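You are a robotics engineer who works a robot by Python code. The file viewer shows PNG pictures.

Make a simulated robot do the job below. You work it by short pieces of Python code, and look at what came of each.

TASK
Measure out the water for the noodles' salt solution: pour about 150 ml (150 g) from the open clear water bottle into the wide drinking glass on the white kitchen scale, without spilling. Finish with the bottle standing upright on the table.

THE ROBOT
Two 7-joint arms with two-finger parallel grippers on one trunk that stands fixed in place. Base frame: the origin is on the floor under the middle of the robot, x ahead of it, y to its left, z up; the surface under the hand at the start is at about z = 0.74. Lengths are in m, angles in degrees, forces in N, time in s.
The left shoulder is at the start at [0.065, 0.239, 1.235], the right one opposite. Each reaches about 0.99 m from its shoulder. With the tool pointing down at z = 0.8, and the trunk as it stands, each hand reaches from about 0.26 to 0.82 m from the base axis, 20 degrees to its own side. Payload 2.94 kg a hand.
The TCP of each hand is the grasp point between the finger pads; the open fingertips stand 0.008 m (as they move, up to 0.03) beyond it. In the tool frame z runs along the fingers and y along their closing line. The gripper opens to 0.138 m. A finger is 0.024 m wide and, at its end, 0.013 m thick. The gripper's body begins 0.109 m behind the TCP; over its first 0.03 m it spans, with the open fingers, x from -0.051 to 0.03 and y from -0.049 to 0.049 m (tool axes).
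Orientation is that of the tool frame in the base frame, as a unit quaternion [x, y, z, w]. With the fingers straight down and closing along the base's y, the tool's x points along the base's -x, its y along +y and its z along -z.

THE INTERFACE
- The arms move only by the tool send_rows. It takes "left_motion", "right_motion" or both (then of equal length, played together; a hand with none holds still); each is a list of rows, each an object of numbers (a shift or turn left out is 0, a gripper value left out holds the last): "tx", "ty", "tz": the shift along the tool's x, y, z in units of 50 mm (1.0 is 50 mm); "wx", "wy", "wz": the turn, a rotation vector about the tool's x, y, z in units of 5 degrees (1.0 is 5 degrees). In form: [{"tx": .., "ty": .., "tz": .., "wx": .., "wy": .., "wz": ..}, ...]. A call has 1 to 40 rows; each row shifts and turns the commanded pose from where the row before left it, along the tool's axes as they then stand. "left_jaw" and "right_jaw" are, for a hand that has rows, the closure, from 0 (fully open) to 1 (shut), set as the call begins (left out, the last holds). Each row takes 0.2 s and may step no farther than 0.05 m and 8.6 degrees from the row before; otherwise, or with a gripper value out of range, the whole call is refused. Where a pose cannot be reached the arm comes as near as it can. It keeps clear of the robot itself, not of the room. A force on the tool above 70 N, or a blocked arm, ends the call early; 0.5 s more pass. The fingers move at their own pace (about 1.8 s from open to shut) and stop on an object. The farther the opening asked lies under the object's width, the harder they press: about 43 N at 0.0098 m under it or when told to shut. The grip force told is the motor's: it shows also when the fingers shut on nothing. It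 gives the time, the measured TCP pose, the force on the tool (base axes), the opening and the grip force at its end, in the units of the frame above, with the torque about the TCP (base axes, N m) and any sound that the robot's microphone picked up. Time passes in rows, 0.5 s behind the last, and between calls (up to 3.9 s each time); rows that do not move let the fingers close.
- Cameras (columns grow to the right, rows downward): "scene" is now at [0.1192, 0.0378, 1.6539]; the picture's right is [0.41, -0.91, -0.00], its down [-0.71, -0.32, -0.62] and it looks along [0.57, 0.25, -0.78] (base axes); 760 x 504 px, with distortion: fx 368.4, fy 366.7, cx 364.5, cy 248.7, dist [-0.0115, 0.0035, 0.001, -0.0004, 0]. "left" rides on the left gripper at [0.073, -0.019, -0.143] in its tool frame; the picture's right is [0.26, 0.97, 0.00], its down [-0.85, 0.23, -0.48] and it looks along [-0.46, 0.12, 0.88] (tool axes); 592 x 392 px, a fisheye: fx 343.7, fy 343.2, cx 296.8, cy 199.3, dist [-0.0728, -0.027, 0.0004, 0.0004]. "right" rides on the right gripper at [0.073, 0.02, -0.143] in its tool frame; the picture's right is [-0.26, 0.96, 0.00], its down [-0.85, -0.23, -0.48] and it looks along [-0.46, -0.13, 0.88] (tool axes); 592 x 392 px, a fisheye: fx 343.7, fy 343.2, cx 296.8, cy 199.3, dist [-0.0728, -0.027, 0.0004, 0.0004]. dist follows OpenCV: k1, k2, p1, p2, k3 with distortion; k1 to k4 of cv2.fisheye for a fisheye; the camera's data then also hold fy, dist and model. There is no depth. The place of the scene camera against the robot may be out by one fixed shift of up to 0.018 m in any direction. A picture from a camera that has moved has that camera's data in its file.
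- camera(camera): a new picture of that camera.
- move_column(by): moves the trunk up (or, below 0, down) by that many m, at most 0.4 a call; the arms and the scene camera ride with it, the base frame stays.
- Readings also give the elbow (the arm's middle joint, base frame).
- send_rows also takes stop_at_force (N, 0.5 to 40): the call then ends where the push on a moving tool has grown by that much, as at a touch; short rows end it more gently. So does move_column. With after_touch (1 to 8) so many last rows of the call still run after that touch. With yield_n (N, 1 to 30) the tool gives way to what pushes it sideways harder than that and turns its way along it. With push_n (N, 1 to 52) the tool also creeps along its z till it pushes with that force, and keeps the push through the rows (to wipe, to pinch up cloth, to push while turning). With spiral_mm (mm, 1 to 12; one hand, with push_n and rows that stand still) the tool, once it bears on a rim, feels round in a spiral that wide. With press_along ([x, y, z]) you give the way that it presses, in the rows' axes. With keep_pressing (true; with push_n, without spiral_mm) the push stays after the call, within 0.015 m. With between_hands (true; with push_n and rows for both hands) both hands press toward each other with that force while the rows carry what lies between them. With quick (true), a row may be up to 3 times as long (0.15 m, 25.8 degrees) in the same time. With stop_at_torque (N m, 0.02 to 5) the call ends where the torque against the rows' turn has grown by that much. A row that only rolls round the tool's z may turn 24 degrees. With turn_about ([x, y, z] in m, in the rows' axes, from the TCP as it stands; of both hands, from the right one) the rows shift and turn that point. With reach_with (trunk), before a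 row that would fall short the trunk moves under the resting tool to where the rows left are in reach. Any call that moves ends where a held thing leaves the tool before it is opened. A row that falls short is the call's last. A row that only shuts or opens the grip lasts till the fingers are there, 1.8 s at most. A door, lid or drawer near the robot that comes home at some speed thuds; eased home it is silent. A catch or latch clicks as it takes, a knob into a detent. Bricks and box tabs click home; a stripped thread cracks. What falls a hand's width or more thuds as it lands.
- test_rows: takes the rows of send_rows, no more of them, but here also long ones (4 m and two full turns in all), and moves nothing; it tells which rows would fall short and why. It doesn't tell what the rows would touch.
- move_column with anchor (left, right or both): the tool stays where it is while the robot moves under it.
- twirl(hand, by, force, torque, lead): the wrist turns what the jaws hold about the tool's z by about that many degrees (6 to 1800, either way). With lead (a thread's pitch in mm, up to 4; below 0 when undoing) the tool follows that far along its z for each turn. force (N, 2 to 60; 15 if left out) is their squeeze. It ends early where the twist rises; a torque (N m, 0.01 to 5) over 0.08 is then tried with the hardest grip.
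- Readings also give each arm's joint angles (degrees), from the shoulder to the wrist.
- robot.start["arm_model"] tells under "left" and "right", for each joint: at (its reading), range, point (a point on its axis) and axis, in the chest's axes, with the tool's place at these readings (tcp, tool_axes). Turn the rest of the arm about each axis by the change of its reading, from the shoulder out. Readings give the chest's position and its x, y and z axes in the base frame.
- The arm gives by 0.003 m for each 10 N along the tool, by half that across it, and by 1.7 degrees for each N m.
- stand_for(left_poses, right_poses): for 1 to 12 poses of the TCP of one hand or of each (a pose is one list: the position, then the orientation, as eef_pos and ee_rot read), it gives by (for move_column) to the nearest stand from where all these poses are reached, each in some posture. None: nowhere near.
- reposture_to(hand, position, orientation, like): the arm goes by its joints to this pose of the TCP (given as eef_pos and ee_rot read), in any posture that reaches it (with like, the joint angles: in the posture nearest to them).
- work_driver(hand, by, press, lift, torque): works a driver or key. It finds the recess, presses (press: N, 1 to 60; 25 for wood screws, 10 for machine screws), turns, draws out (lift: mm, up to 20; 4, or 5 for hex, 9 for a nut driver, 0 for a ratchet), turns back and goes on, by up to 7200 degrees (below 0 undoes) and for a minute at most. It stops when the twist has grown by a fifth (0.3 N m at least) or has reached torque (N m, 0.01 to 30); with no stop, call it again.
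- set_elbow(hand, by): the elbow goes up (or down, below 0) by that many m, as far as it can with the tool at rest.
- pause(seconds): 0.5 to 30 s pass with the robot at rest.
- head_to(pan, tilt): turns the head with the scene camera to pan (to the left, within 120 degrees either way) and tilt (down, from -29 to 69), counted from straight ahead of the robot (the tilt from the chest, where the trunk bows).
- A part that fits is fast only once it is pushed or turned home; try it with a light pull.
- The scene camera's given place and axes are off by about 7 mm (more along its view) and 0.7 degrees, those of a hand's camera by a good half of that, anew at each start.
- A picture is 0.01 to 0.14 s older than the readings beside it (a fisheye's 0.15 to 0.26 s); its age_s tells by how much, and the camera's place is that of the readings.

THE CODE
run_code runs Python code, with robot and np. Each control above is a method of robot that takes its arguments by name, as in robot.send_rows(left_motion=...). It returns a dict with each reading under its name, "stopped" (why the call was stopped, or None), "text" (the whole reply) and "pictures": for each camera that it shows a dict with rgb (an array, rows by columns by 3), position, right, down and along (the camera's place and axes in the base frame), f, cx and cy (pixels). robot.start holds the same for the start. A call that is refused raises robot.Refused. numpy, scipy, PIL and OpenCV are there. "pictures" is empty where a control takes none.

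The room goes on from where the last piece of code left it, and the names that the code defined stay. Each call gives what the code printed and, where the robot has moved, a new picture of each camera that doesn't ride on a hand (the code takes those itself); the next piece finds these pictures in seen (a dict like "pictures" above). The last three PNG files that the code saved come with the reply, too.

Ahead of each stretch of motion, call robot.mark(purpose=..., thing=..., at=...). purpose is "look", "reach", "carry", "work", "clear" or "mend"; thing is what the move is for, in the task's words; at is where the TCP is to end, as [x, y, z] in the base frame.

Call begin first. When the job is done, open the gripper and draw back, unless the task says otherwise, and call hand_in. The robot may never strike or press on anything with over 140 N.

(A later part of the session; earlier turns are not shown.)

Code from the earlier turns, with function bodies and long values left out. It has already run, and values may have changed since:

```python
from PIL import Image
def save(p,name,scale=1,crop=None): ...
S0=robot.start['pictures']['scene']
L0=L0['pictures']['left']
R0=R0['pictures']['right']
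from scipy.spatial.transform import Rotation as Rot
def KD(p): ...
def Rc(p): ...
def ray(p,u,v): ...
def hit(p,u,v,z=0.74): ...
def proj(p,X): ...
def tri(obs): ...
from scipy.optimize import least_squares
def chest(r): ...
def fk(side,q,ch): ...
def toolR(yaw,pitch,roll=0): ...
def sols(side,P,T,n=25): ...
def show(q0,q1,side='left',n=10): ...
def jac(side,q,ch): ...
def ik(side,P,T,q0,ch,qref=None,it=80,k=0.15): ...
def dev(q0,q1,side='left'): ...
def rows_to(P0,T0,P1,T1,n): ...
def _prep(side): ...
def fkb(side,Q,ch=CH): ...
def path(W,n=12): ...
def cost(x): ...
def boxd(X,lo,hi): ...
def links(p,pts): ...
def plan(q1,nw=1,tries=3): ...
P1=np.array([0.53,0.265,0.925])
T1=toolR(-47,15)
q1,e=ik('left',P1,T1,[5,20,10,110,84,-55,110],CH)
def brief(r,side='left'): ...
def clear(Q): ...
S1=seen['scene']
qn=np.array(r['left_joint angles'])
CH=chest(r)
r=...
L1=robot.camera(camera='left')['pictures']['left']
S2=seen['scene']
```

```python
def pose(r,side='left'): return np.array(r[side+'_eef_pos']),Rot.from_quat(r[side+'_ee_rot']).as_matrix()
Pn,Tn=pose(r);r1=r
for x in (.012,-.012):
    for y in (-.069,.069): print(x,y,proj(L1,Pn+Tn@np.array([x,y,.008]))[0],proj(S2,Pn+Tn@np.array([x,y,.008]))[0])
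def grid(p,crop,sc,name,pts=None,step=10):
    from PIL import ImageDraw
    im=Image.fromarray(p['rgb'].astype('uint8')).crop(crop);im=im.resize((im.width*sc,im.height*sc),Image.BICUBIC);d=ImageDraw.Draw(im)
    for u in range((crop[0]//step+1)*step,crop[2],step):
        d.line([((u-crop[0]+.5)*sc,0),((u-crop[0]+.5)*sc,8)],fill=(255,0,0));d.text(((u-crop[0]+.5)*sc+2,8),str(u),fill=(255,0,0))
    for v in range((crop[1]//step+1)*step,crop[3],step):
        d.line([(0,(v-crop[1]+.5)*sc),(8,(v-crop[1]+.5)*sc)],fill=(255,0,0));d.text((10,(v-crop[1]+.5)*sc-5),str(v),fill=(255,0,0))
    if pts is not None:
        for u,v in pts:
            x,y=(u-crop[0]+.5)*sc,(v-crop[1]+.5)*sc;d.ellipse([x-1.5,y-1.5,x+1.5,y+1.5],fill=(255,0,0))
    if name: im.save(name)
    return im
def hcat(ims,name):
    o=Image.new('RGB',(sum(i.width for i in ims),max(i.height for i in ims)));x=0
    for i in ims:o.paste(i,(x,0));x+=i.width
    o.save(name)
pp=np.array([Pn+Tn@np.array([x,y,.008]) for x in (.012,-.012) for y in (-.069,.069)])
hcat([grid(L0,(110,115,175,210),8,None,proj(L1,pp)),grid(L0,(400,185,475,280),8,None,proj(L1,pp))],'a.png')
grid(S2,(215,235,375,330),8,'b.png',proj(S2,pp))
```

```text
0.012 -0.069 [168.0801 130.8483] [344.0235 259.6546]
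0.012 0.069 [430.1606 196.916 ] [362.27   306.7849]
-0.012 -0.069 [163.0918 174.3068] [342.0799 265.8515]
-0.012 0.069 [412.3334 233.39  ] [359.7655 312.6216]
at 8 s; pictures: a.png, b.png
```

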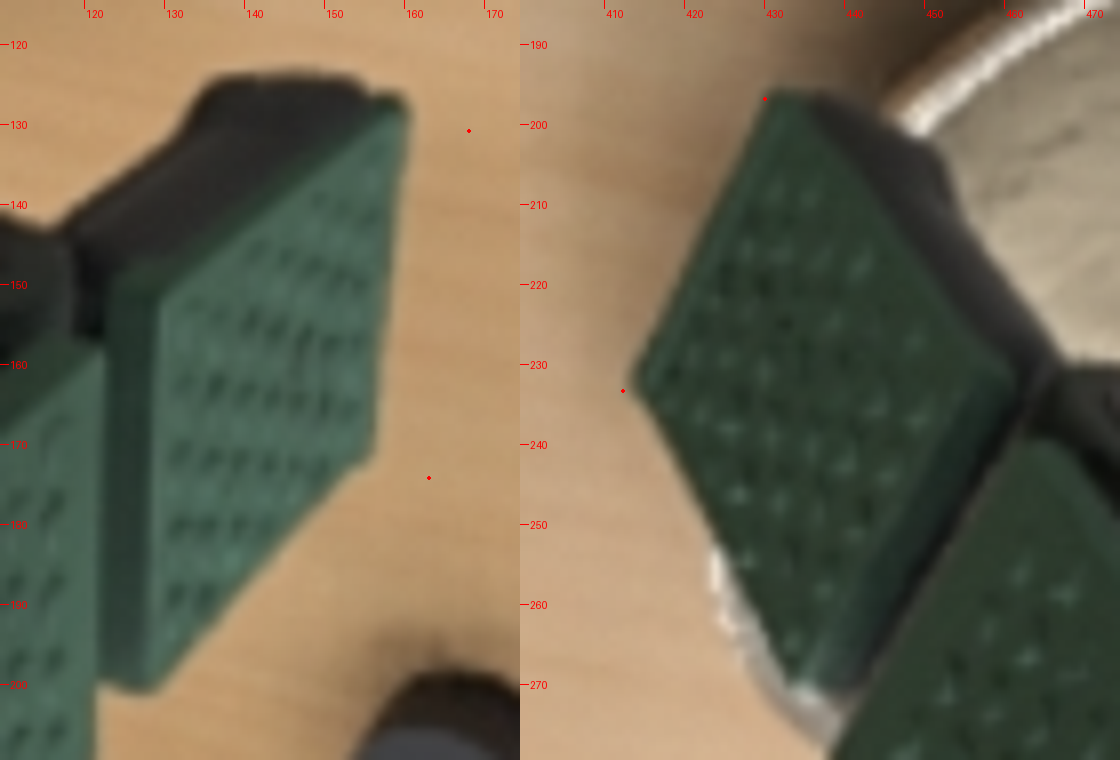

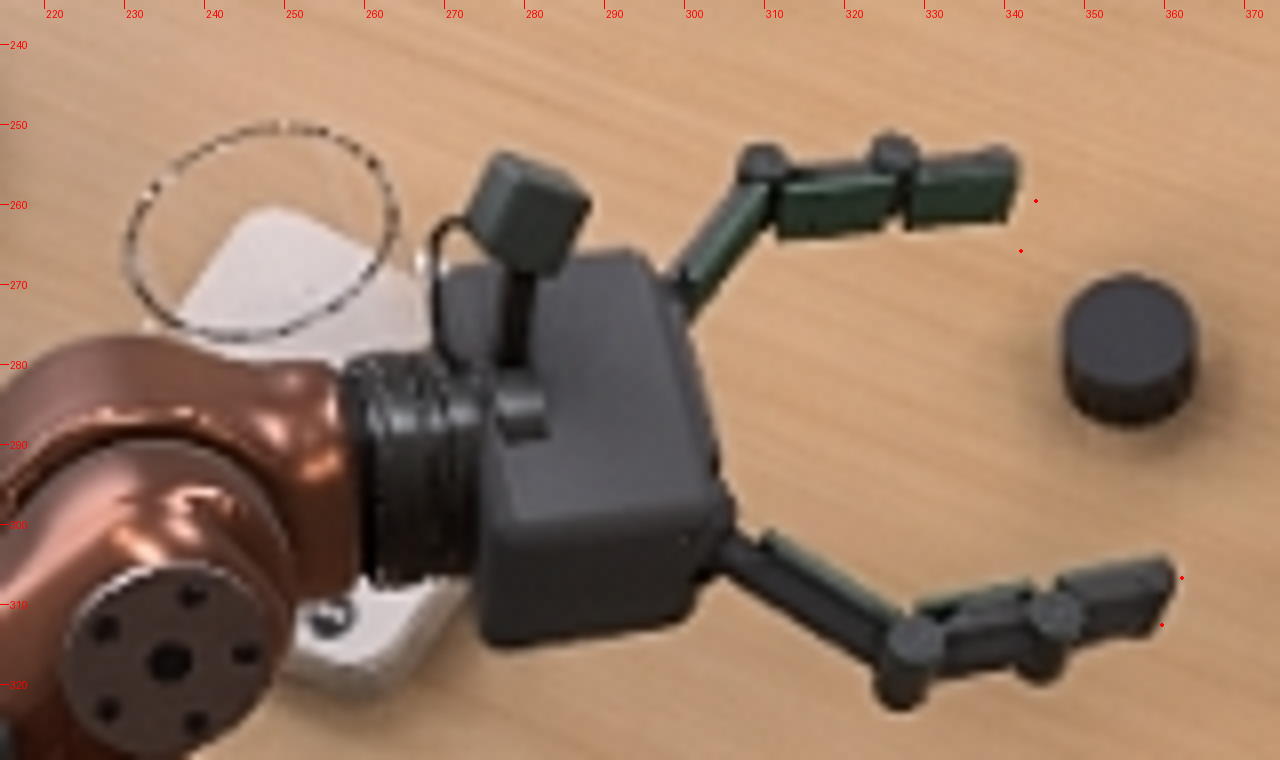

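```python
hcat([grid(L0,(145,190,190,235),8,None),grid(L0,(170,300,285,360),8,None)],'a.png')
hcat([grid(L1,(10,95,65,155),7,None),grid(L1,(110,215,175,290),7,None),grid(L1,(310,35,380,80),7,None)],'b.png')
hcat([grid(S2,(312,175,392,220),8,None),grid(S2,(380,252,420,290),8,None),grid(R0,(460,108,505,150),8,None)],'c.png')
```

```text
at 8 s; pictures: a.png, b.png, c.png
```

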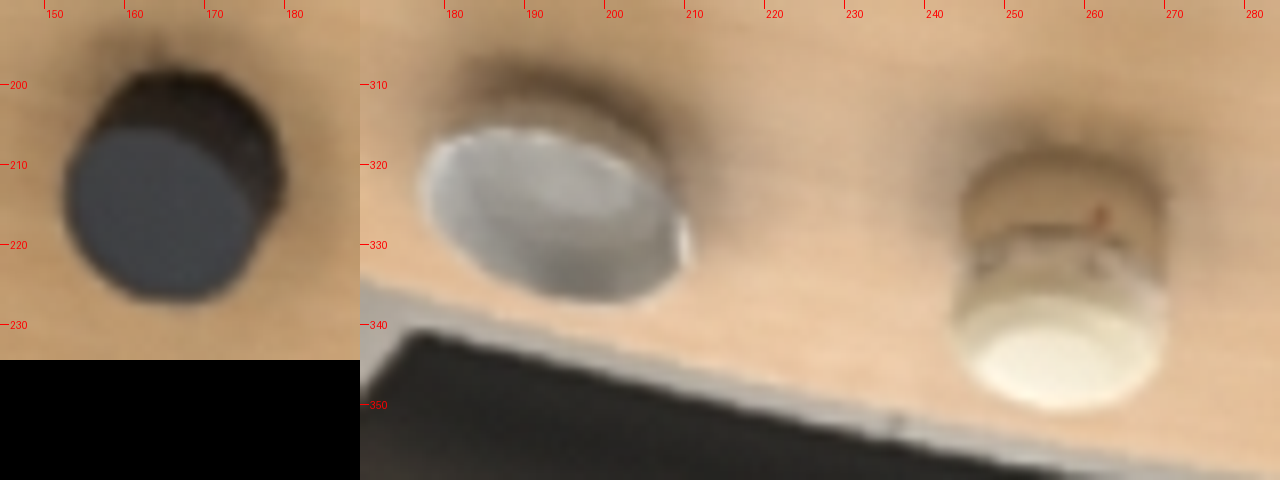

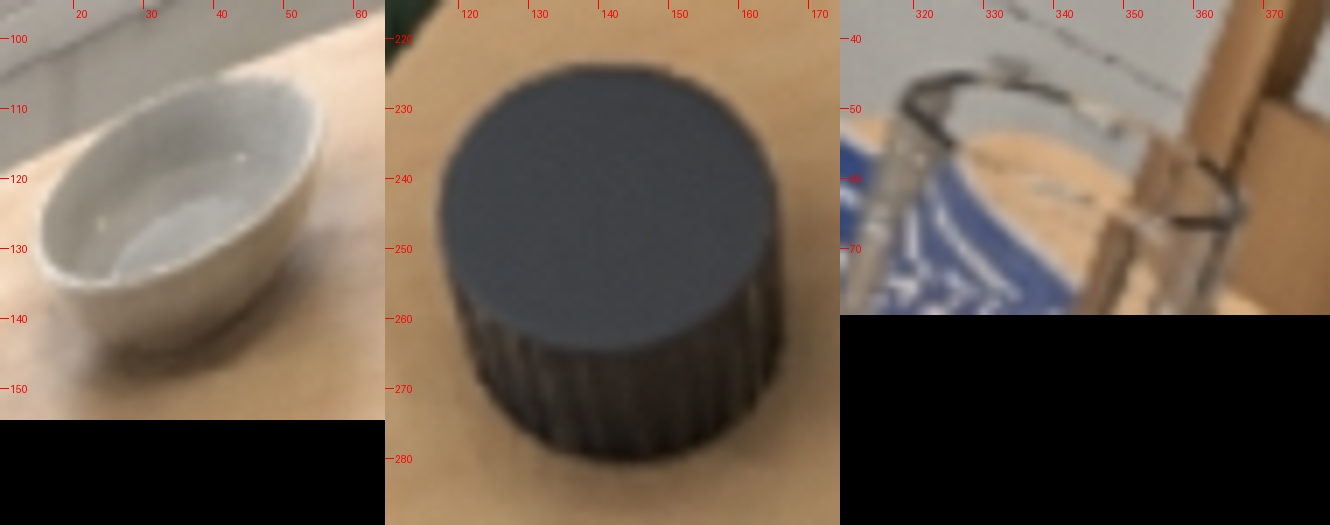

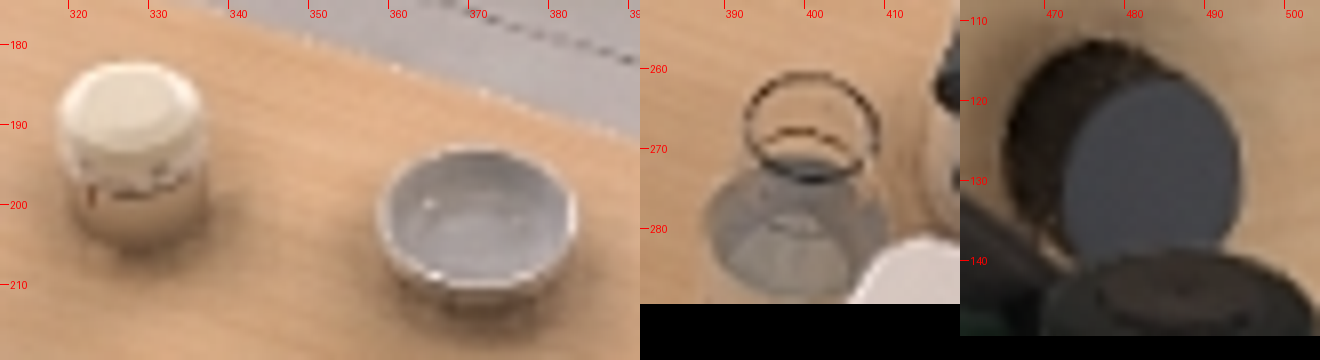

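```python
CAL={'L':np.zeros(6),'R':np.zeros(6),'S':np.zeros(6)}
def corr(p,c):
    q=dict(p);R=Rc(p);R2_=R@Rot.from_rotvec(c[3:6]).as_matrix()
    q['position']=np.array(p['position'])+R@c[:3];q['right'],q['down'],q['along']=R2_.T
    return q
OBS={'cap':[('L',L0,164.2,216.4),('L',L1,141.2,244),('R',R0,483.4,129.6),('S',S2,355.6,275.8)],
'bowl':[('L',L0,193.8,326.2),('L',L1,35.2,120.4),('S',S2,371.2,201.3)],
'salt':[('L',L0,256.5,345),('S',S2,327.8,187.4)],
'mouth':[('L',L1,342.6,56.4),('S',S2,400.9,267.3)],
'rim':[('L',L0,255+398/6-.5,105+628/6-.5),('S',S2,247.2,263.5)],
'btnR':[('L',L0,255+259/6-.5,105+150/6-.5),('R',R0,515+26.1-.5,11-.5),('S',S2,255.6,311.5)],
'btnL':[('L',L0,255+648/6-.5,105+256/6-.5),('R',R0,515+53.3-.5,17.3-.5),('S',S0,205+19.3-.5,240+57.5-.5)],
'wtop':[('R',R0,354,76),('S',S0,350+460/6-.5,220+550/6-.5)],
'can':[('R',R0,410,275),('L',L1,259.5,24.5)]}
padobs=[((.012,-.069),(160.3,127.3)),((-.012,-.069),(156,172)),((.012,.069),(430.8,196)),((-.012,.069),(413.3,232.3))]
def bundle(OBS):
    names=list(OBS);X0=np.concatenate([tri([(p,u,v) for c,p,u,v in OBS[n]])[0] for n in names])
    def f(x):
        cal=dict(L=x[:6],R=x[6:12],S=x[12:18]);X=x[21:].reshape(-1,3);e=[]
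        for n,Xi in zip(names,X):
            for c,p,u,v in OBS[n]: e+=list((proj(corr(p,cal[c]),Xi)[0]-[u,v])/0.7)
        for (a,b),uv in padobs:
            e+=list((proj(corr(L1,cal['L']),Pn1+Tn1@np.array([a*(1+x[20]),b+np.sign(b)*x[18],.008+x[19]]))[0]-uv)/1.0)
        for (a,b),uv in [((.012,-.069),(341.3,256.3)),((-.012,-.069),(340,262)),((.012,.069),(360.3,304))]:
            e+=list((proj(corr(S2,cal['S']),Pn1+Tn1@np.array([a,b+np.sign(b)*x[18],.008+x[19]]))[0]-uv)/0.8)
        for c,sp,sr in (('L',.003,.005),('R',.003,.005),('S',.010,.009)): e+=list(cal[c][:3]/sp)+list(cal[c][3:]/sr)
        e+=[x[18]/.0015,x[19]/.002,x[20]/.05]
        return np.array(e)
    s=least_squares(f,np.r_[np.zeros(21),X0],x_scale=0.01);x=s.x
    CAL.update(L=x[:6],R=x[6:12],S=x[12:18]);print(CAL,x[18:21],'rms',np.sqrt(np.mean(s.fun**2)))
    return dict(zip(names,x[21:].reshape(-1,3)))
Pn1,Tn1=pose(r1)
PT=bundle(OBS)
for k,v in PT.items():print(k,v)
cL1=corr(L1,CAL['L']);cL0=corr(L0,CAL['L']);cS2=corr(S2,CAL['S'])
def circ(c,rad,n=40): a=np.linspace(0,2*np.pi,n,endpoint=False);return np.array(c)+rad*np.c_[np.cos(a),np.sin(a),0*a]
m=PT['mouth']
pts=np.vstack([circ(m,.0195),circ([m[0],m[1],.742],.029),circ([m[0],m[1],.83],.029),circ([m[0],m[1],.905],.029),circ([PT['cap'][0],PT['cap'][1],.74],.0225),circ(PT['cap'],.0225)])
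grid(L1,(110,30,390,290),4,'a.png',proj(cL1,pts))
g=PT['rim'];pts=np.vstack([circ(g,.04),circ([g[0],g[1],PT['btnL'][2]],.037)])
hcat([grid(L0,(255,105,385,245),5,None,proj(cL0,pts)),grid(S2,(215,235,285,325),8,None,proj(cS2,pts))],'b.png')
```

```text
{'L': array([ 0.0013,  0.0014,  0.0023, -0.0033,  0.0027,  0.    ]), 'R': array([-0.0004,  0.0024, -0.0004, -0.0035,  0.001 ,  0.0001]), 'S': array([ 0.0016,  0.004 ,  0.0012, -0.0052,  0.0012, -0.0044])} [ 0.0007 -0.0022 -0.0088] rms 0.3859905499964013
cap [0.647  0.3008 0.7702]
bowl [0.9432 0.3793 0.7697]
salt [0.9162 0.5296 0.803 ]
mouth [0.6016 0.1592 0.9536]
rim [0.5058 0.5456 0.8656]
btnR [0.4323 0.4933 0.7713]
btnL [0.4321 0.5982 0.7722]
wtop [0.4797 0.0666 1.019 ]
can [0.7631 0.1064 0.9219]
at 8 s; pictures: a.png, b.png
```

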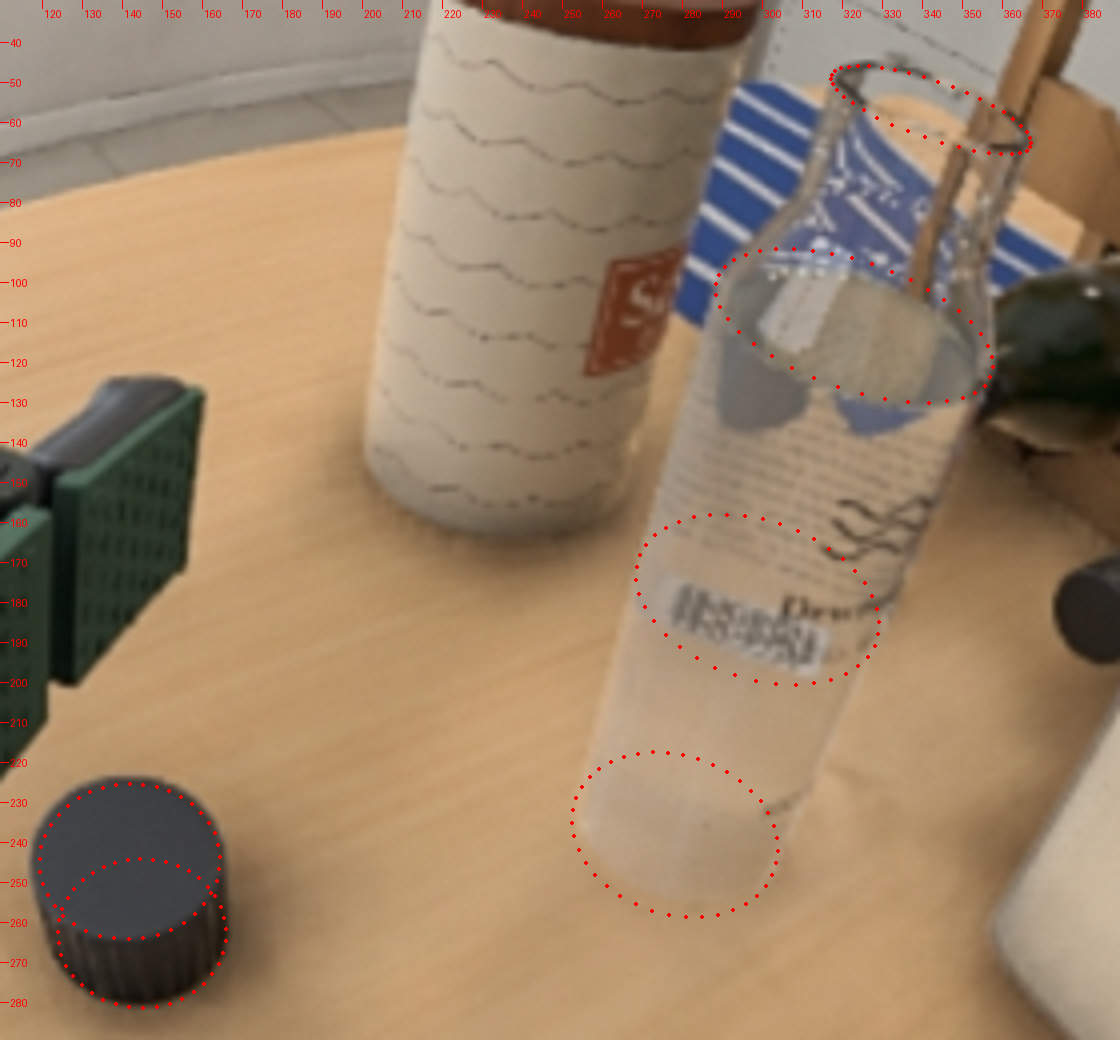

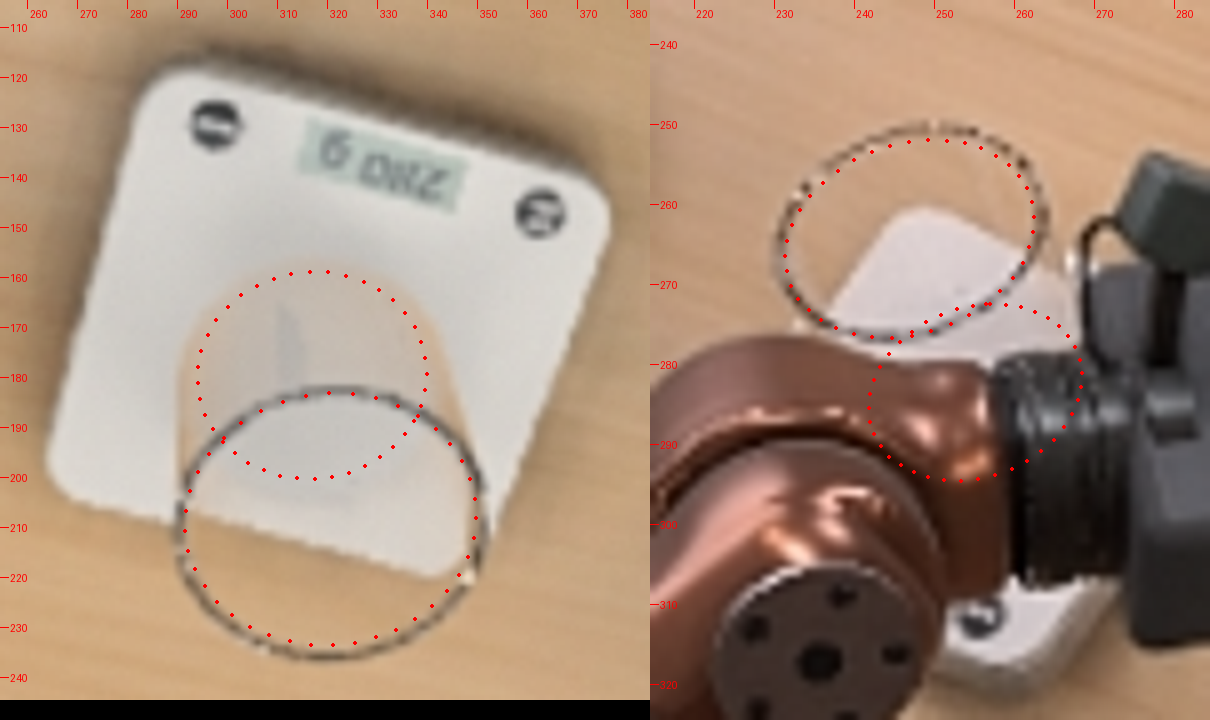

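```python
def fitcirc(obs,x0):
    def f(x):
        C=circ(x[:3],x[3],720);e=[]
        for p,uv in obs:
            q=proj(p,C)
            for u in uv:e.append(np.linalg.norm(q-u,axis=1).min())
        return np.array(e)
    s=least_squares(f,x0,x_scale=0.01,diff_step=1e-3);return s.x,s.fun
bw,e=fitcirc([(cS2,np.array([(118,246),(203,230),(175,208),(150,212),(145,271),(180,261),(126,227)])),(cL0,np.array([(985,352),(1057,420),(895,395),(1040,492),(1000,538),(940,360),(1035,370)])/2)],[.48,.86,.82,.12]);print(bw,e)
hcat([grid(L0,(400,160,550,300),4,None,proj(cL0,circ(bw[:3],bw[3]))),grid(S2,(105,195,220,285),5,None,proj(cS2,circ(bw[:3],bw[3])))],'a.png')
# volume model
def prof(h): return np.interp(h,[0.003,0.160,0.170,0.188,0.2135],[.0275,.0275,.026,.018,.018])
hs=np.arange(.0035,.2135,.001);gx=np.linspace(-.03,.03,121)
Hh,Gx=np.meshgrid(hs,gx,indexing='ij');wid=2*np.sqrt(np.maximum(prof(Hh)**2-Gx**2,0));dV=wid*.001*.0005*1e6
print('total',dV.sum(),'fill',dV[Hh<.162].sum())
def held(th): 
    t=np.radians(th);z=Hh*np.cos(t)-Gx*np.sin(t);return dV[z<.2135*np.cos(t)-.018*np.sin(t)].sum()
for th in range(50,92,2):print(th,round(held(th)),end=' | ')
```

```text
[0.4998 0.8462 0.838  0.1182] [0.3929 1.0179 1.0403 0.178  1.2621 0.4292 1.1807 0.7219 0.5042 0.0946
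 1.0614 0.7484 1.3686 1.3985]
total 448.2207533237515 fill 377.36245212030093
50 424 | 52 421 | 54 417 | 56 413 | 58 409 | 60 404 | 62 398 | 64 391 | 66 383 | 68 374 | 70 362 | 72 348 | 74 331 | 76 308 | 78 279 | 80 242 | 82 201 | 84 160 | 86 119 | 88 81 | 90 49 |
at 8 s; pictures: a.png
```

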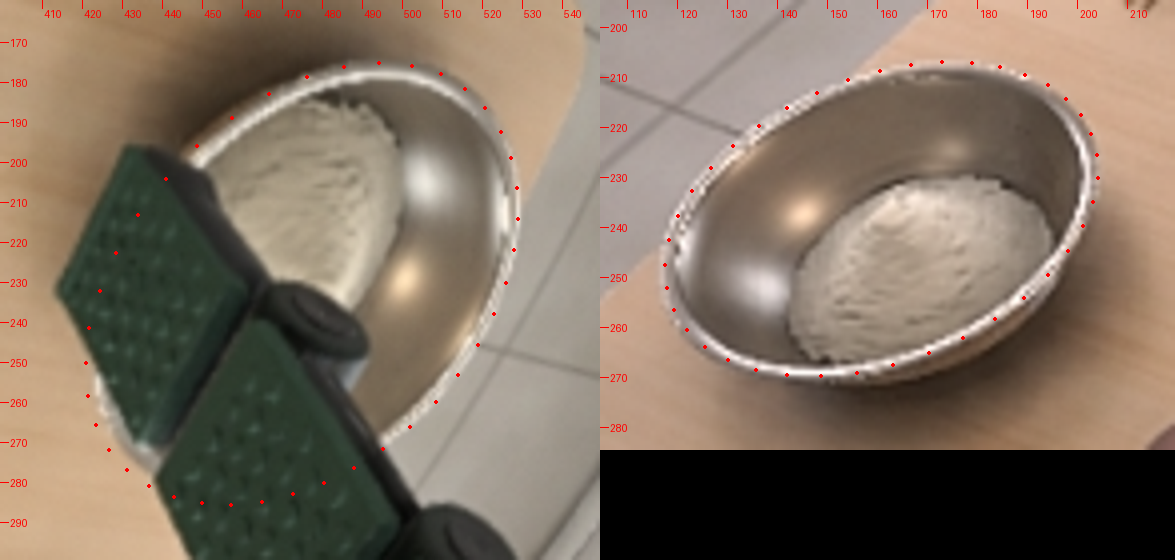

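```python
G=PT['rim'].copy();BOT=np.array([PT['mouth'][0],PT['mouth'][1],.74]);HB=.2135;HG=.097;GP=12.
DISP=(PT['btnL']+PT['btnR'])/2
Z=np.array([0,0,1.])
def bframe(psi,th,phi):
    s,t,f=np.radians([psi,th,phi]);h=np.array([np.cos(s),np.sin(s),0]);d=np.array([np.sin(s),-np.cos(s),0])
    a=np.sin(t)*d+np.cos(t)*Z;u=np.cos(t)*d-np.sin(t)*Z;n=np.cos(f)*h+np.sin(f)*u
    g=np.radians(GP);z=np.cos(g)*n-np.sin(g)*a;x=np.sin(g)*n+np.cos(g)*a
    return a,u,d,np.array([x,np.cross(z,x),z]).T
def pourpose(psi,th,phi,back=.012,up=.032):
    a,u,d,T=bframe(psi,th,phi);lip=G-back*d+up*Z
    return lip-.0195*u-(HB-HG)*a,T,a
camT=(Tn1.T@(cL1['position']-Pn1),Tn1.T@Rc(cL1))
def lcam(P,T):
    q=dict(L1);q['position']=P+T@camT[0];q['right'],q['down'],q['along']=(T@camT[1]).T;return q
qn=np.array(r['left_joint angles']);CH=chest(r)
bowlrim=circ(bw[:3],bw[3],90)
for psi in (-35,-45,-55):
  for phi in (20,35,50):
    P,T,a=pourpose(psi,75,phi);q,e=ik('left',P,T,[20,40,30,70,70,-80,60],CH,k=.05);pts=fk('left',q,CH)[2]
    ax=P+np.outer(np.linspace(-HG,.06,12),a)
    hand=P-np.outer(np.linspace(.11,.26,8),T[:,2])
    c=lcam(P,T)
    print(psi,phi,P.round(3),q.round(),round(e,3),'el',pts[3].round(2),'bot-bowl',round(np.linalg.norm(ax[:,None]-bowlrim,axis=2).min()-.029,3),'hand-bowl',round(np.linalg.norm(hand[:,None]-bowlrim,axis=2).min(),3),'disp',proj(c,DISP)[0].round(),'G',proj(c,G)[0].round(),'cam',c['position'].round(2))
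```

```text
-35 20 [0.58  0.652 0.886] [ 14.  39.  44.  78.  83. -81.  40.] 0.0 el [0.13 0.5  0.93] bot-bowl 0.036 hand-bowl 0.094 disp [620.  94.] G [479. -11.] cam [0.44 0.65 0.97]
-35 35 [0.58  0.652 0.886] [ 15.  45.  36.  79.  76. -85.  45.] 0.0 el [0.14 0.52 0.96] bot-bowl 0.036 hand-bowl 0.118 disp [586.  61.] G [457. -20.] cam [0.46 0.65 0.99]
-35 50 [0.58  0.652 0.886] [ 19.  51.  26.  78.  71. -91.  49.] 0.0 el [0.16 0.54 1.  ] bot-bowl 0.036 hand-bowl 0.139 disp [546.  30.] G [433. -30.] cam [0.49 0.64 1.01]
-45 20 [0.597 0.637 0.886] [ 21.  44.  42.  65.  86. -89.  31.] 0.0 el [0.17 0.51 0.97] bot-bowl 0.073 hand-bowl 0.094 disp [616.  77.] G [479. -11.] cam [0.46 0.66 0.97]
-45 35 [0.597 0.637 0.886] [ 22.  48.  32.  68.  80. -91.  35.] 0.0 el [0.18 0.53 0.99] bot-bowl 0.073 hand-bowl 0.119 disp [580.  45.] G [457. -20.] cam [0.48 0.65 0.99]
-45 50 [0.597 0.637 0.886] [ 26.  53.  22.  69.  73. -95.  39.] 0.0 el [0.2  0.54 1.02] bot-bowl 0.073 hand-bowl 0.143 disp [540.  16.] G [433. -30.] cam [0.5  0.64 1.01]
-55 20 [0.612 0.62  0.886] [ 30.  48.  37.  49.  86. -96.  20.] 0.0 el [0.22 0.52 1.01] bot-bowl 0.107 hand-bowl 0.098 disp [609.  60.] G [479. -11.] cam [0.48 0.67 0.97]
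-55 35 [0.612 0.62  0.886] [ 31.  51.  28.  55.  80. -97.  25.] 0.0 el [0.23 0.53 1.02] bot-bowl 0.107 hand-bowl 0.124 disp [573.  30.] G [457. -20.] cam [0.5  0.65 0.99]
-55 50 [0.612 0.62  0.886] [ 34.  53.  18.  59.  74. -99.  28.] 0.0 el [0.24 0.53 1.04] bot-bowl 0.107 hand-bowl 0.149 disp [531.   2.] G [433. -30.] cam [0.52 0.64 1.01]
at 8 s; pictures: none, as the robot has not moved
```

```python
dc=np.array([hit(cL0,255+u/6-.5,105+v/6-.5,DISP[2]) for u,v in [(368,143),(560,195),(548,255),(357,205)]]);print(dc)
def vis(uv): return np.minimum(np.minimum(uv[:,1],591-uv[:,0]),322-np.hypot(uv[:,0]-296.8,uv[:,1]-199.3)).min()
im=L0['rgb'].astype(int).sum(2);yy,xx=np.nonzero(im<12);print('circle',np.sort(np.hypot(xx-296.8,yy-199.3))[[50,200,500]])
for GP in (5.,8.,12.):
 for HG in (.097,.11):
  for psi in (-35,-42):
   out=[]
   for phi in (30,40,50,60,70):
    v=[]
    for th in (68,82):
        P,T,a=pourpose(psi,th,phi);v.append(int(vis(proj(lcam(P,T),dc))))
    out.append((phi,v))
   print(GP,HG,psi,out)
```

```text
[[0.4228 0.519  0.7717]
 [0.4225 0.5704 0.7717]
 [0.4391 0.5726 0.7717]
 [0.4396 0.521  0.7717]]
circle [229.8002 336.1409 337.9386]
5.0 0.097 -35 [(30, [-5, -16]), (40, [18, -3]), (50, [24, -9]), (60, [9, -22]), (70, [-4, -34])]
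5.0 0.097 -42 [(30, [-5, -15]), (40, [19, -6]), (50, [14, -18]), (60, [0, -31]), (70, [-13, -43])]
5.0 0.11 -35 [(30, [0, -11]), (40, [23, 3]), (50, [36, 1]), (60, [21, -11]), (70, [7, -24])]
5.0 0.11 -42 [(30, [0, -9]), (40, [24, 4]), (50, [26, -8]), (60, [12, -21]), (70, [-1, -33])]
8.0 0.097 -35 [(30, [-10, -20]), (40, [13, -9]), (50, [21, -11]), (60, [5, -26]), (70, [-10, -40])]
8.0 0.097 -42 [(30, [-10, -20]), (40, [14, -9]), (50, [11, -21]), (60, [-4, -35]), (70, [-19, -49])]
8.0 0.11 -35 [(30, [-4, -16]), (40, [19, -1]), (50, [33, 0]), (60, [16, -15]), (70, [1, -29])]
8.0 0.11 -42 [(30, [-5, -15]), (40, [19, -1]), (50, [23, -11]), (60, [7, -25]), (70, [-8, -39])]
12.0 0.097 -35 [(30, [-15, -26]), (40, [6, -16]), (50, [18, -14]), (60, [0, -30]), (70, [-17, -46])]
12.0 0.097 -42 [(30, [-16, -25]), (40, [6, -16]), (50, [7, -24]), (60, [-10, -40]), (70, [-26, -55])]
12.0 0.11 -35 [(30, [-9, -22]), (40, [13, -8]), (50, [29, -2]), (60, [11, -20]), (70, [-6, -36])]
12.0 0.11 -42 [(30, [-10, -22]), (40, [13, -9]), (50, [19, -13]), (60, [1, -30]), (70, [-15, -46])]
at 8 s; pictures: none, as the robot has not moved
```

```python
dg=np.array([hit(cL0,255+u/6-.5,105+v/6-.5,DISP[2]) for u,v in [(437,180),(542,205),(532,243),(428,215)]]);print(dg)
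def vis(uv): return np.minimum(np.minimum(uv[:,1],591-uv[:,0]),334-np.hypot(uv[:,0]-296.8,uv[:,1]-199.3)).min()
GP=6.
for HG in (.105,.115):
  for psi in (-33,-37,-42):
   out=[]
   for phi in (30,35,40,45,50):
    v=[]
    for th in (68,76,82):
        P,T,a=pourpose(psi,th,phi);v.append(int(vis(proj(lcam(P,T),dg))))
    out.append((phi,v))
   cl=[]
   for th in (55,65,75,83):
        P,T,a=pourpose(psi,th,40);ax=P+np.outer(np.linspace(-HG,.06,12),a);cl.append(round(float(np.linalg.norm(ax[:,None]-bowlrim,axis=2).min()-.029),3))
   print(GP,HG,psi,out,cl)
wc=np.array([hit(corr(R0,CAL['R']),u/2,v/2,1.025) for u,v in [(545,35),(830,5),(868,265),(590,312)]]);print(wc)
print('white base corners',hit(cL1,717/2,527/2),hit(cL1,812/2,632/2))
for yaw in (-47,-52):
    Tg=toolR(yaw,GP);Pg=BOT+Z*.112
    q,e=ik('left',Pg,Tg,qn,CH,k=.0);print(q.round(),fk('left',q,CH)[2][[3,5]])
    for y,z in [(.069+.02,.008),(.069+.025,-.03),(.069+.025,-.06)]: print('finger out',Pg+Tg@np.array([0,y,z]),Pg+Tg@np.array([0,-y,z]))
```

```text
[[0.4276 0.5388 0.7717]
 [0.4265 0.5668 0.7717]
 [0.4371 0.5675 0.7717]
 [0.4373 0.5393 0.7717]]
6.0 0.105 -33 [(30, [0, -6, -9]), (35, [12, 6, 2]), (40, [25, 18, 14]), (45, [38, 31, 26]), (50, [51, 34, 20])] [0.044, 0.027, 0.029, 0.045]
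6.0 0.105 -37 [(30, [0, -5, -9]), (35, [12, 6, 2]), (40, [25, 18, 15]), (45, [38, 32, 21]), (50, [48, 28, 14])] [0.054, 0.041, 0.043, 0.057]
6.0 0.105 -42 [(30, [0, -4, -7]), (35, [13, 7, 4]), (40, [25, 20, 16]), (45, [39, 29, 14]), (50, [41, 21, 6])] [0.068, 0.06, 0.062, 0.073]
6.0 0.115 -33 [(30, [5, -2, -7]), (35, [17, 9, 4]), (40, [29, 22, 17]), (45, [42, 35, 30]), (50, [55, 44, 29])] [0.044, 0.027, 0.029, 0.045]
6.0 0.115 -37 [(30, [4, -2, -6]), (35, [16, 9, 5]), (40, [29, 22, 17]), (45, [42, 35, 30]), (50, [55, 38, 23])] [0.054, 0.041, 0.043, 0.057]
6.0 0.115 -42 [(30, [4, -2, -5]), (35, [16, 10, 6]), (40, [29, 22, 19]), (45, [42, 36, 23]), (50, [51, 30, 16])] [0.068, 0.06, 0.062, 0.073]
[[0.4263 0.0249 1.025 ]
 [0.4337 0.1211 1.025 ]
 [0.5309 0.1162 1.025 ]
 [0.5246 0.0131 1.025 ]]
white base corners [0.5243 0.1031 0.74  ] [0.4415 0.1105 0.74  ]
[  5.  35. -16. 113.  85. -26. 130.] [[0.0858 0.456  0.8915]
 [0.4273 0.3461 0.8788]]
finger out [0.5419 0.0927 0.8512] [0.6721 0.2141 0.8512]
finger out [0.5125 0.1169 0.8551] [0.65   0.2452 0.8551]
finger out [0.4922 0.1388 0.8583] [0.6296 0.267  0.8583]
[  7.  36. -13. 110.  96. -32. 121.] [[0.0996 0.4594 0.8958]
 [0.4443 0.3606 0.8788]]
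finger out [0.5364 0.0982 0.8512] [0.6766 0.2077 0.8512]
finger out [0.5092 0.1249 0.8551] [0.6573 0.2406 0.8551]
finger out [0.4908 0.1484 0.8583] [0.6389 0.2641 0.8583]
at 8 s; pictures: none, as the robot has not moved
```

```python
def toolpt(uv,y):
    c=lcam(np.zeros(3),np.eye(3));d=ray(c,*uv);return c['position']+d*(y-c['position'][1])/d[1]
print([toolpt(uv,-.0697) for uv in [(160.3,127.3),(129.5,151),(128,201),(122,158),(78,200)]])
def mkrows(P0,T0,poses):
    out=[];P,T=P0,T0
    for Pk,Tk in poses:
        d=T.T@(Pk-P)/.05;w=np.degrees(Rot.from_matrix(T.T@Tk).as_rotvec())/5
        out.append({k:float(v) for k,v in zip(('tx','ty','tz','wx','wy','wz'),np.r_[d,w])});P,T=Pk,Tk
    return out
def slerp(T0,T1,s): return T0@Rot.from_rotvec(Rot.from_matrix(T0.T@T1).as_rotvec()*s).as_matrix()
def ease(s): return s*s*(3-2*s)
def bez(C,s):
    C=[np.array(c,float) for c in C]
    while len(C)>1:C=[a+(b-a)*s for a,b in zip(C[:-1],C[1:])]
    return C[0]
GP=6.;HG=.11;YG=-50.
Tg=toolR(YG,GP);Ag=BOT+Z*HG
Ppre=Ag-0.07*Tg[:,2]
Pc,Tc=P1.copy(),T1.copy()
n=9;poses=[(bez([Pc,Ppre-0.035*Tg[:,2]+[0,0,.005],Ppre],ease(i/n)),slerp(Tc,Tg,ease(i/n))) for i in range(1,n+1)]
rows=mkrows(Pc,Tc,poses);t=robot.test_rows(left_motion=rows);print(t['text'])
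if 'short' not in t['text'] or 'no row' in t['text']:
    robot.mark(purpose='reach',thing='open clear water bottle',at=(Ag-.008*Tg[:,2]).tolist())
    r=robot.send_rows(left_motion=rows,left_jaw=0.39);brief(r);Pc,Tc=poses[-1];print(Pc)
    L2=robot.camera(camera='left')['pictures']['left'];cL2=corr(L2,CAL['L'])
    m=PT['mouth'];pts=np.vstack([circ(m,.0195),circ([m[0],m[1],.742],.029),circ([m[0],m[1],.85],.029),circ([m[0],m[1],.903],.029)])
    grid(L2,(0,0,592,392),2,'a.png',proj(cL2,pts),step=20)
```

```text
[array([ 0.0121, -0.0697,  0.0055]), array([ 0.0137, -0.0697, -0.0297]), array([-0.0093, -0.0697, -0.0293]), array([ 0.0136, -0.0697, -0.0365]), array([ 0.0141, -0.0697, -0.0694])]
every row is in reach
{'stopped': None, 'time_s': 10.6, 'left_eef_pos': [0.5566, 0.2133, 0.8575], 'left_ee_rot': [0.673, -0.315, 0.606, 0.284], 'left_force': [-0.5, -0.2, 0.5], 'left_ft_torque': [-0.03, -0.01, 0.0], 'left_grip_width': 0.084, 'left_grasp_force': 0.2, 'left_joint angles': [-2.4, 37.1, -4.7, 115.0, 100.7, -36.2, 117.6], 'left_elbow': [0.0375, 0.4747, 0.9], 'chest position': [0.026, -0.0001, 1.204]}
[0.5568 0.2126 0.8573]
at 11 s; pictures: scene, a.png
```

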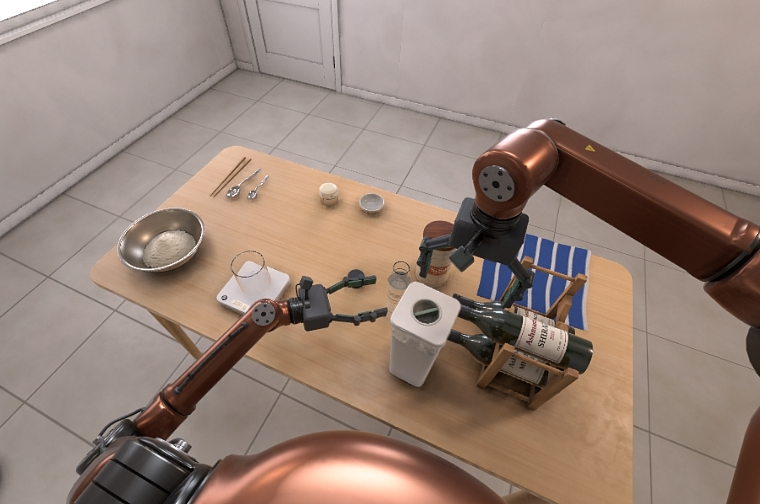

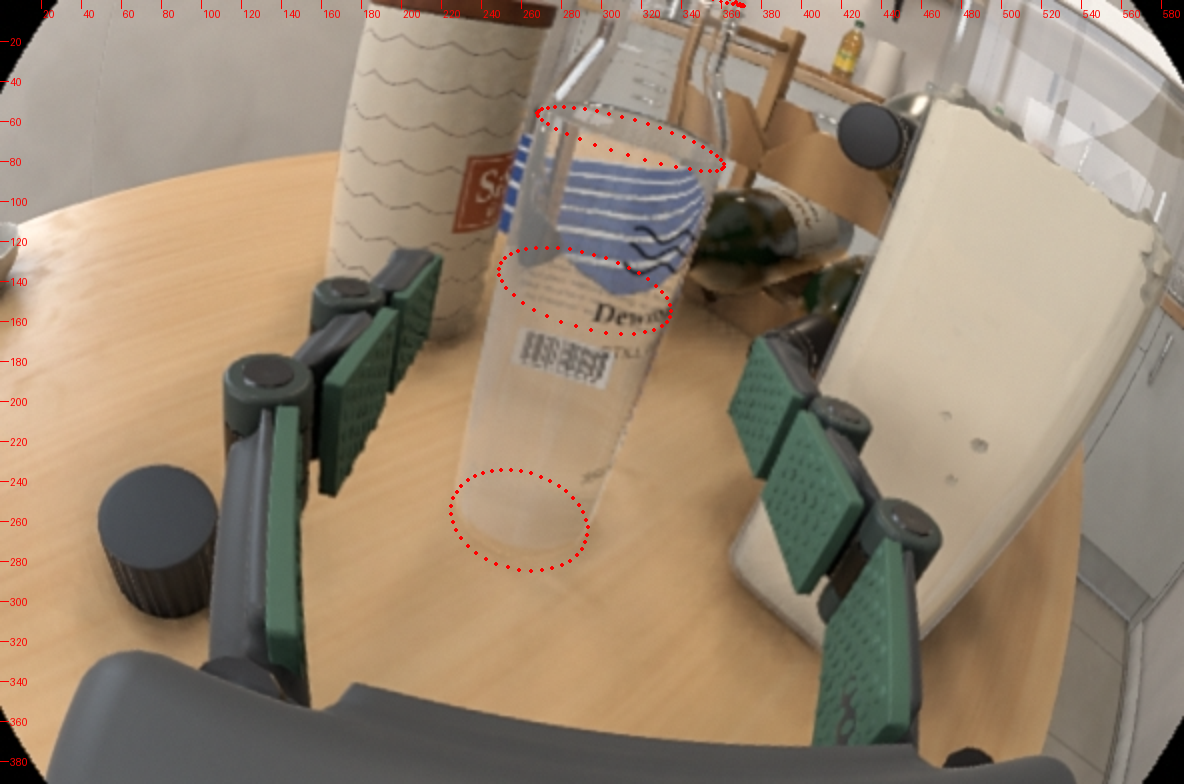

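```python
print([toolpt(uv,-.0427) for uv in [(220.5,129),(203,147)]],[toolpt(uv,.0427) for uv in [(378,168),(364,205),(399,199),(380,239)]])
Pn,Tn=pose(r)
print('bottle in tool',Tn.T@(Ag-Pn))
S3=seen['scene']
grid(L2,(220,0,380,300),4,'a.png',proj(cL2,pts))
grid(S3,(205,235,305,325),8,'b.png')
```

```text
[array([ 0.0113, -0.0427,  0.0235]), array([ 0.0159, -0.0427, -0.0155])] [array([0.0118, 0.0427, 0.0241]), array([-0.0111,  0.0427,  0.0227]), array([ 0.0145,  0.0427, -0.0154]), array([-0.0077,  0.0427, -0.015 ])]
bottle in tool [-0.0001  0.0001  0.0707]
at 11 s; pictures: a.png, b.png
```

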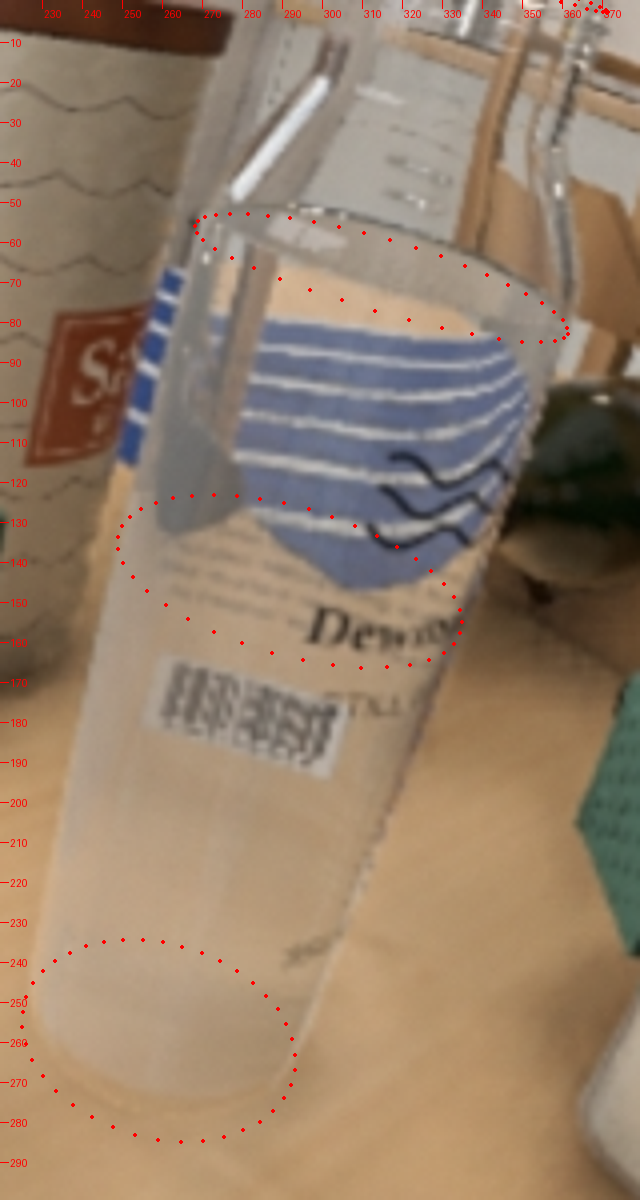

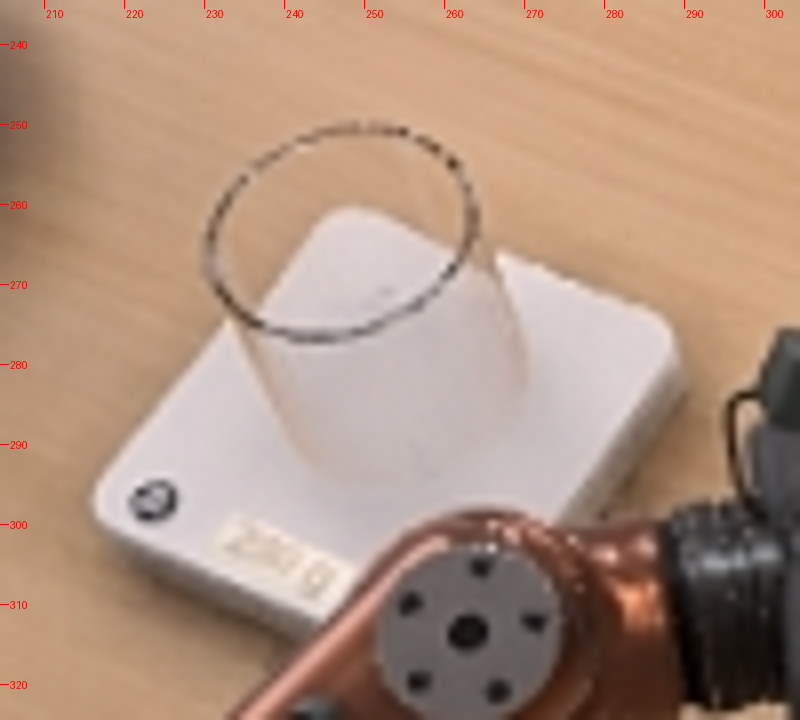

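```python
DZ=.006
Pg=Ag-DZ*Tg[:,2]
n=6;poses=[(Pc+(Pg-Pc)*ease(i/n),Tg) for i in range(1,n+1)]
robot.mark(purpose='reach',thing='open clear water bottle',at=Pg.tolist())
r=robot.send_rows(left_motion=mkrows(Pc,Tc,poses));brief(r);Pc,Tc=poses[-1]
if r['stopped'] is None and np.linalg.norm(r['left_force'])<3:
    r=robot.send_rows(left_motion=[{}]*4,left_jaw=0.64);brief(r)
rg_=r
L3=robot.camera(camera='left')['pictures']['left'];cL3=corr(L3,CAL['L'])
grid(L3,(0,0,592,392),2,'a.png',proj(cL3,pts),step=20)
```

```text
{'stopped': None, 'time_s': 12.2, 'left_eef_pos': [0.5977, 0.1633, 0.8496], 'left_ee_rot': [0.674, -0.315, 0.606, 0.282], 'left_force': [0.5, -0.2, -1.1], 'left_ft_torque': [0.01, -0.01, 0.0], 'left_grip_width': 0.084, 'left_grasp_force': 0.0, 'left_joint angles': [4.9, 33.9, -12.1, 111.0, 92.3, -32.0, 122.9], 'left_elbow': [0.0865, 0.4493, 0.8907], 'chest position': [0.026, -0.0001, 1.2039]}
{'stopped': None, 'time_s': 13.7, 'left_eef_pos': [0.5986, 0.1643, 0.8508], 'left_ee_rot': [0.673, -0.315, 0.606, 0.283], 'left_force': [0.5, 0.1, 0.5], 'left_ft_torque': [0.0, 0.03, -0.05], 'left_grip_width': 0.0563, 'left_grasp_force': 25.9, 'left_joint angles': [5.0, 34.0, -12.1, 111.1, 92.3, -32.0, 123.1], 'left_elbow': [0.0855, 0.4528, 0.8866], 'chest position': [0.026, -0.0001, 1.2039]}
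at 14 s; pictures: scene, a.png
```

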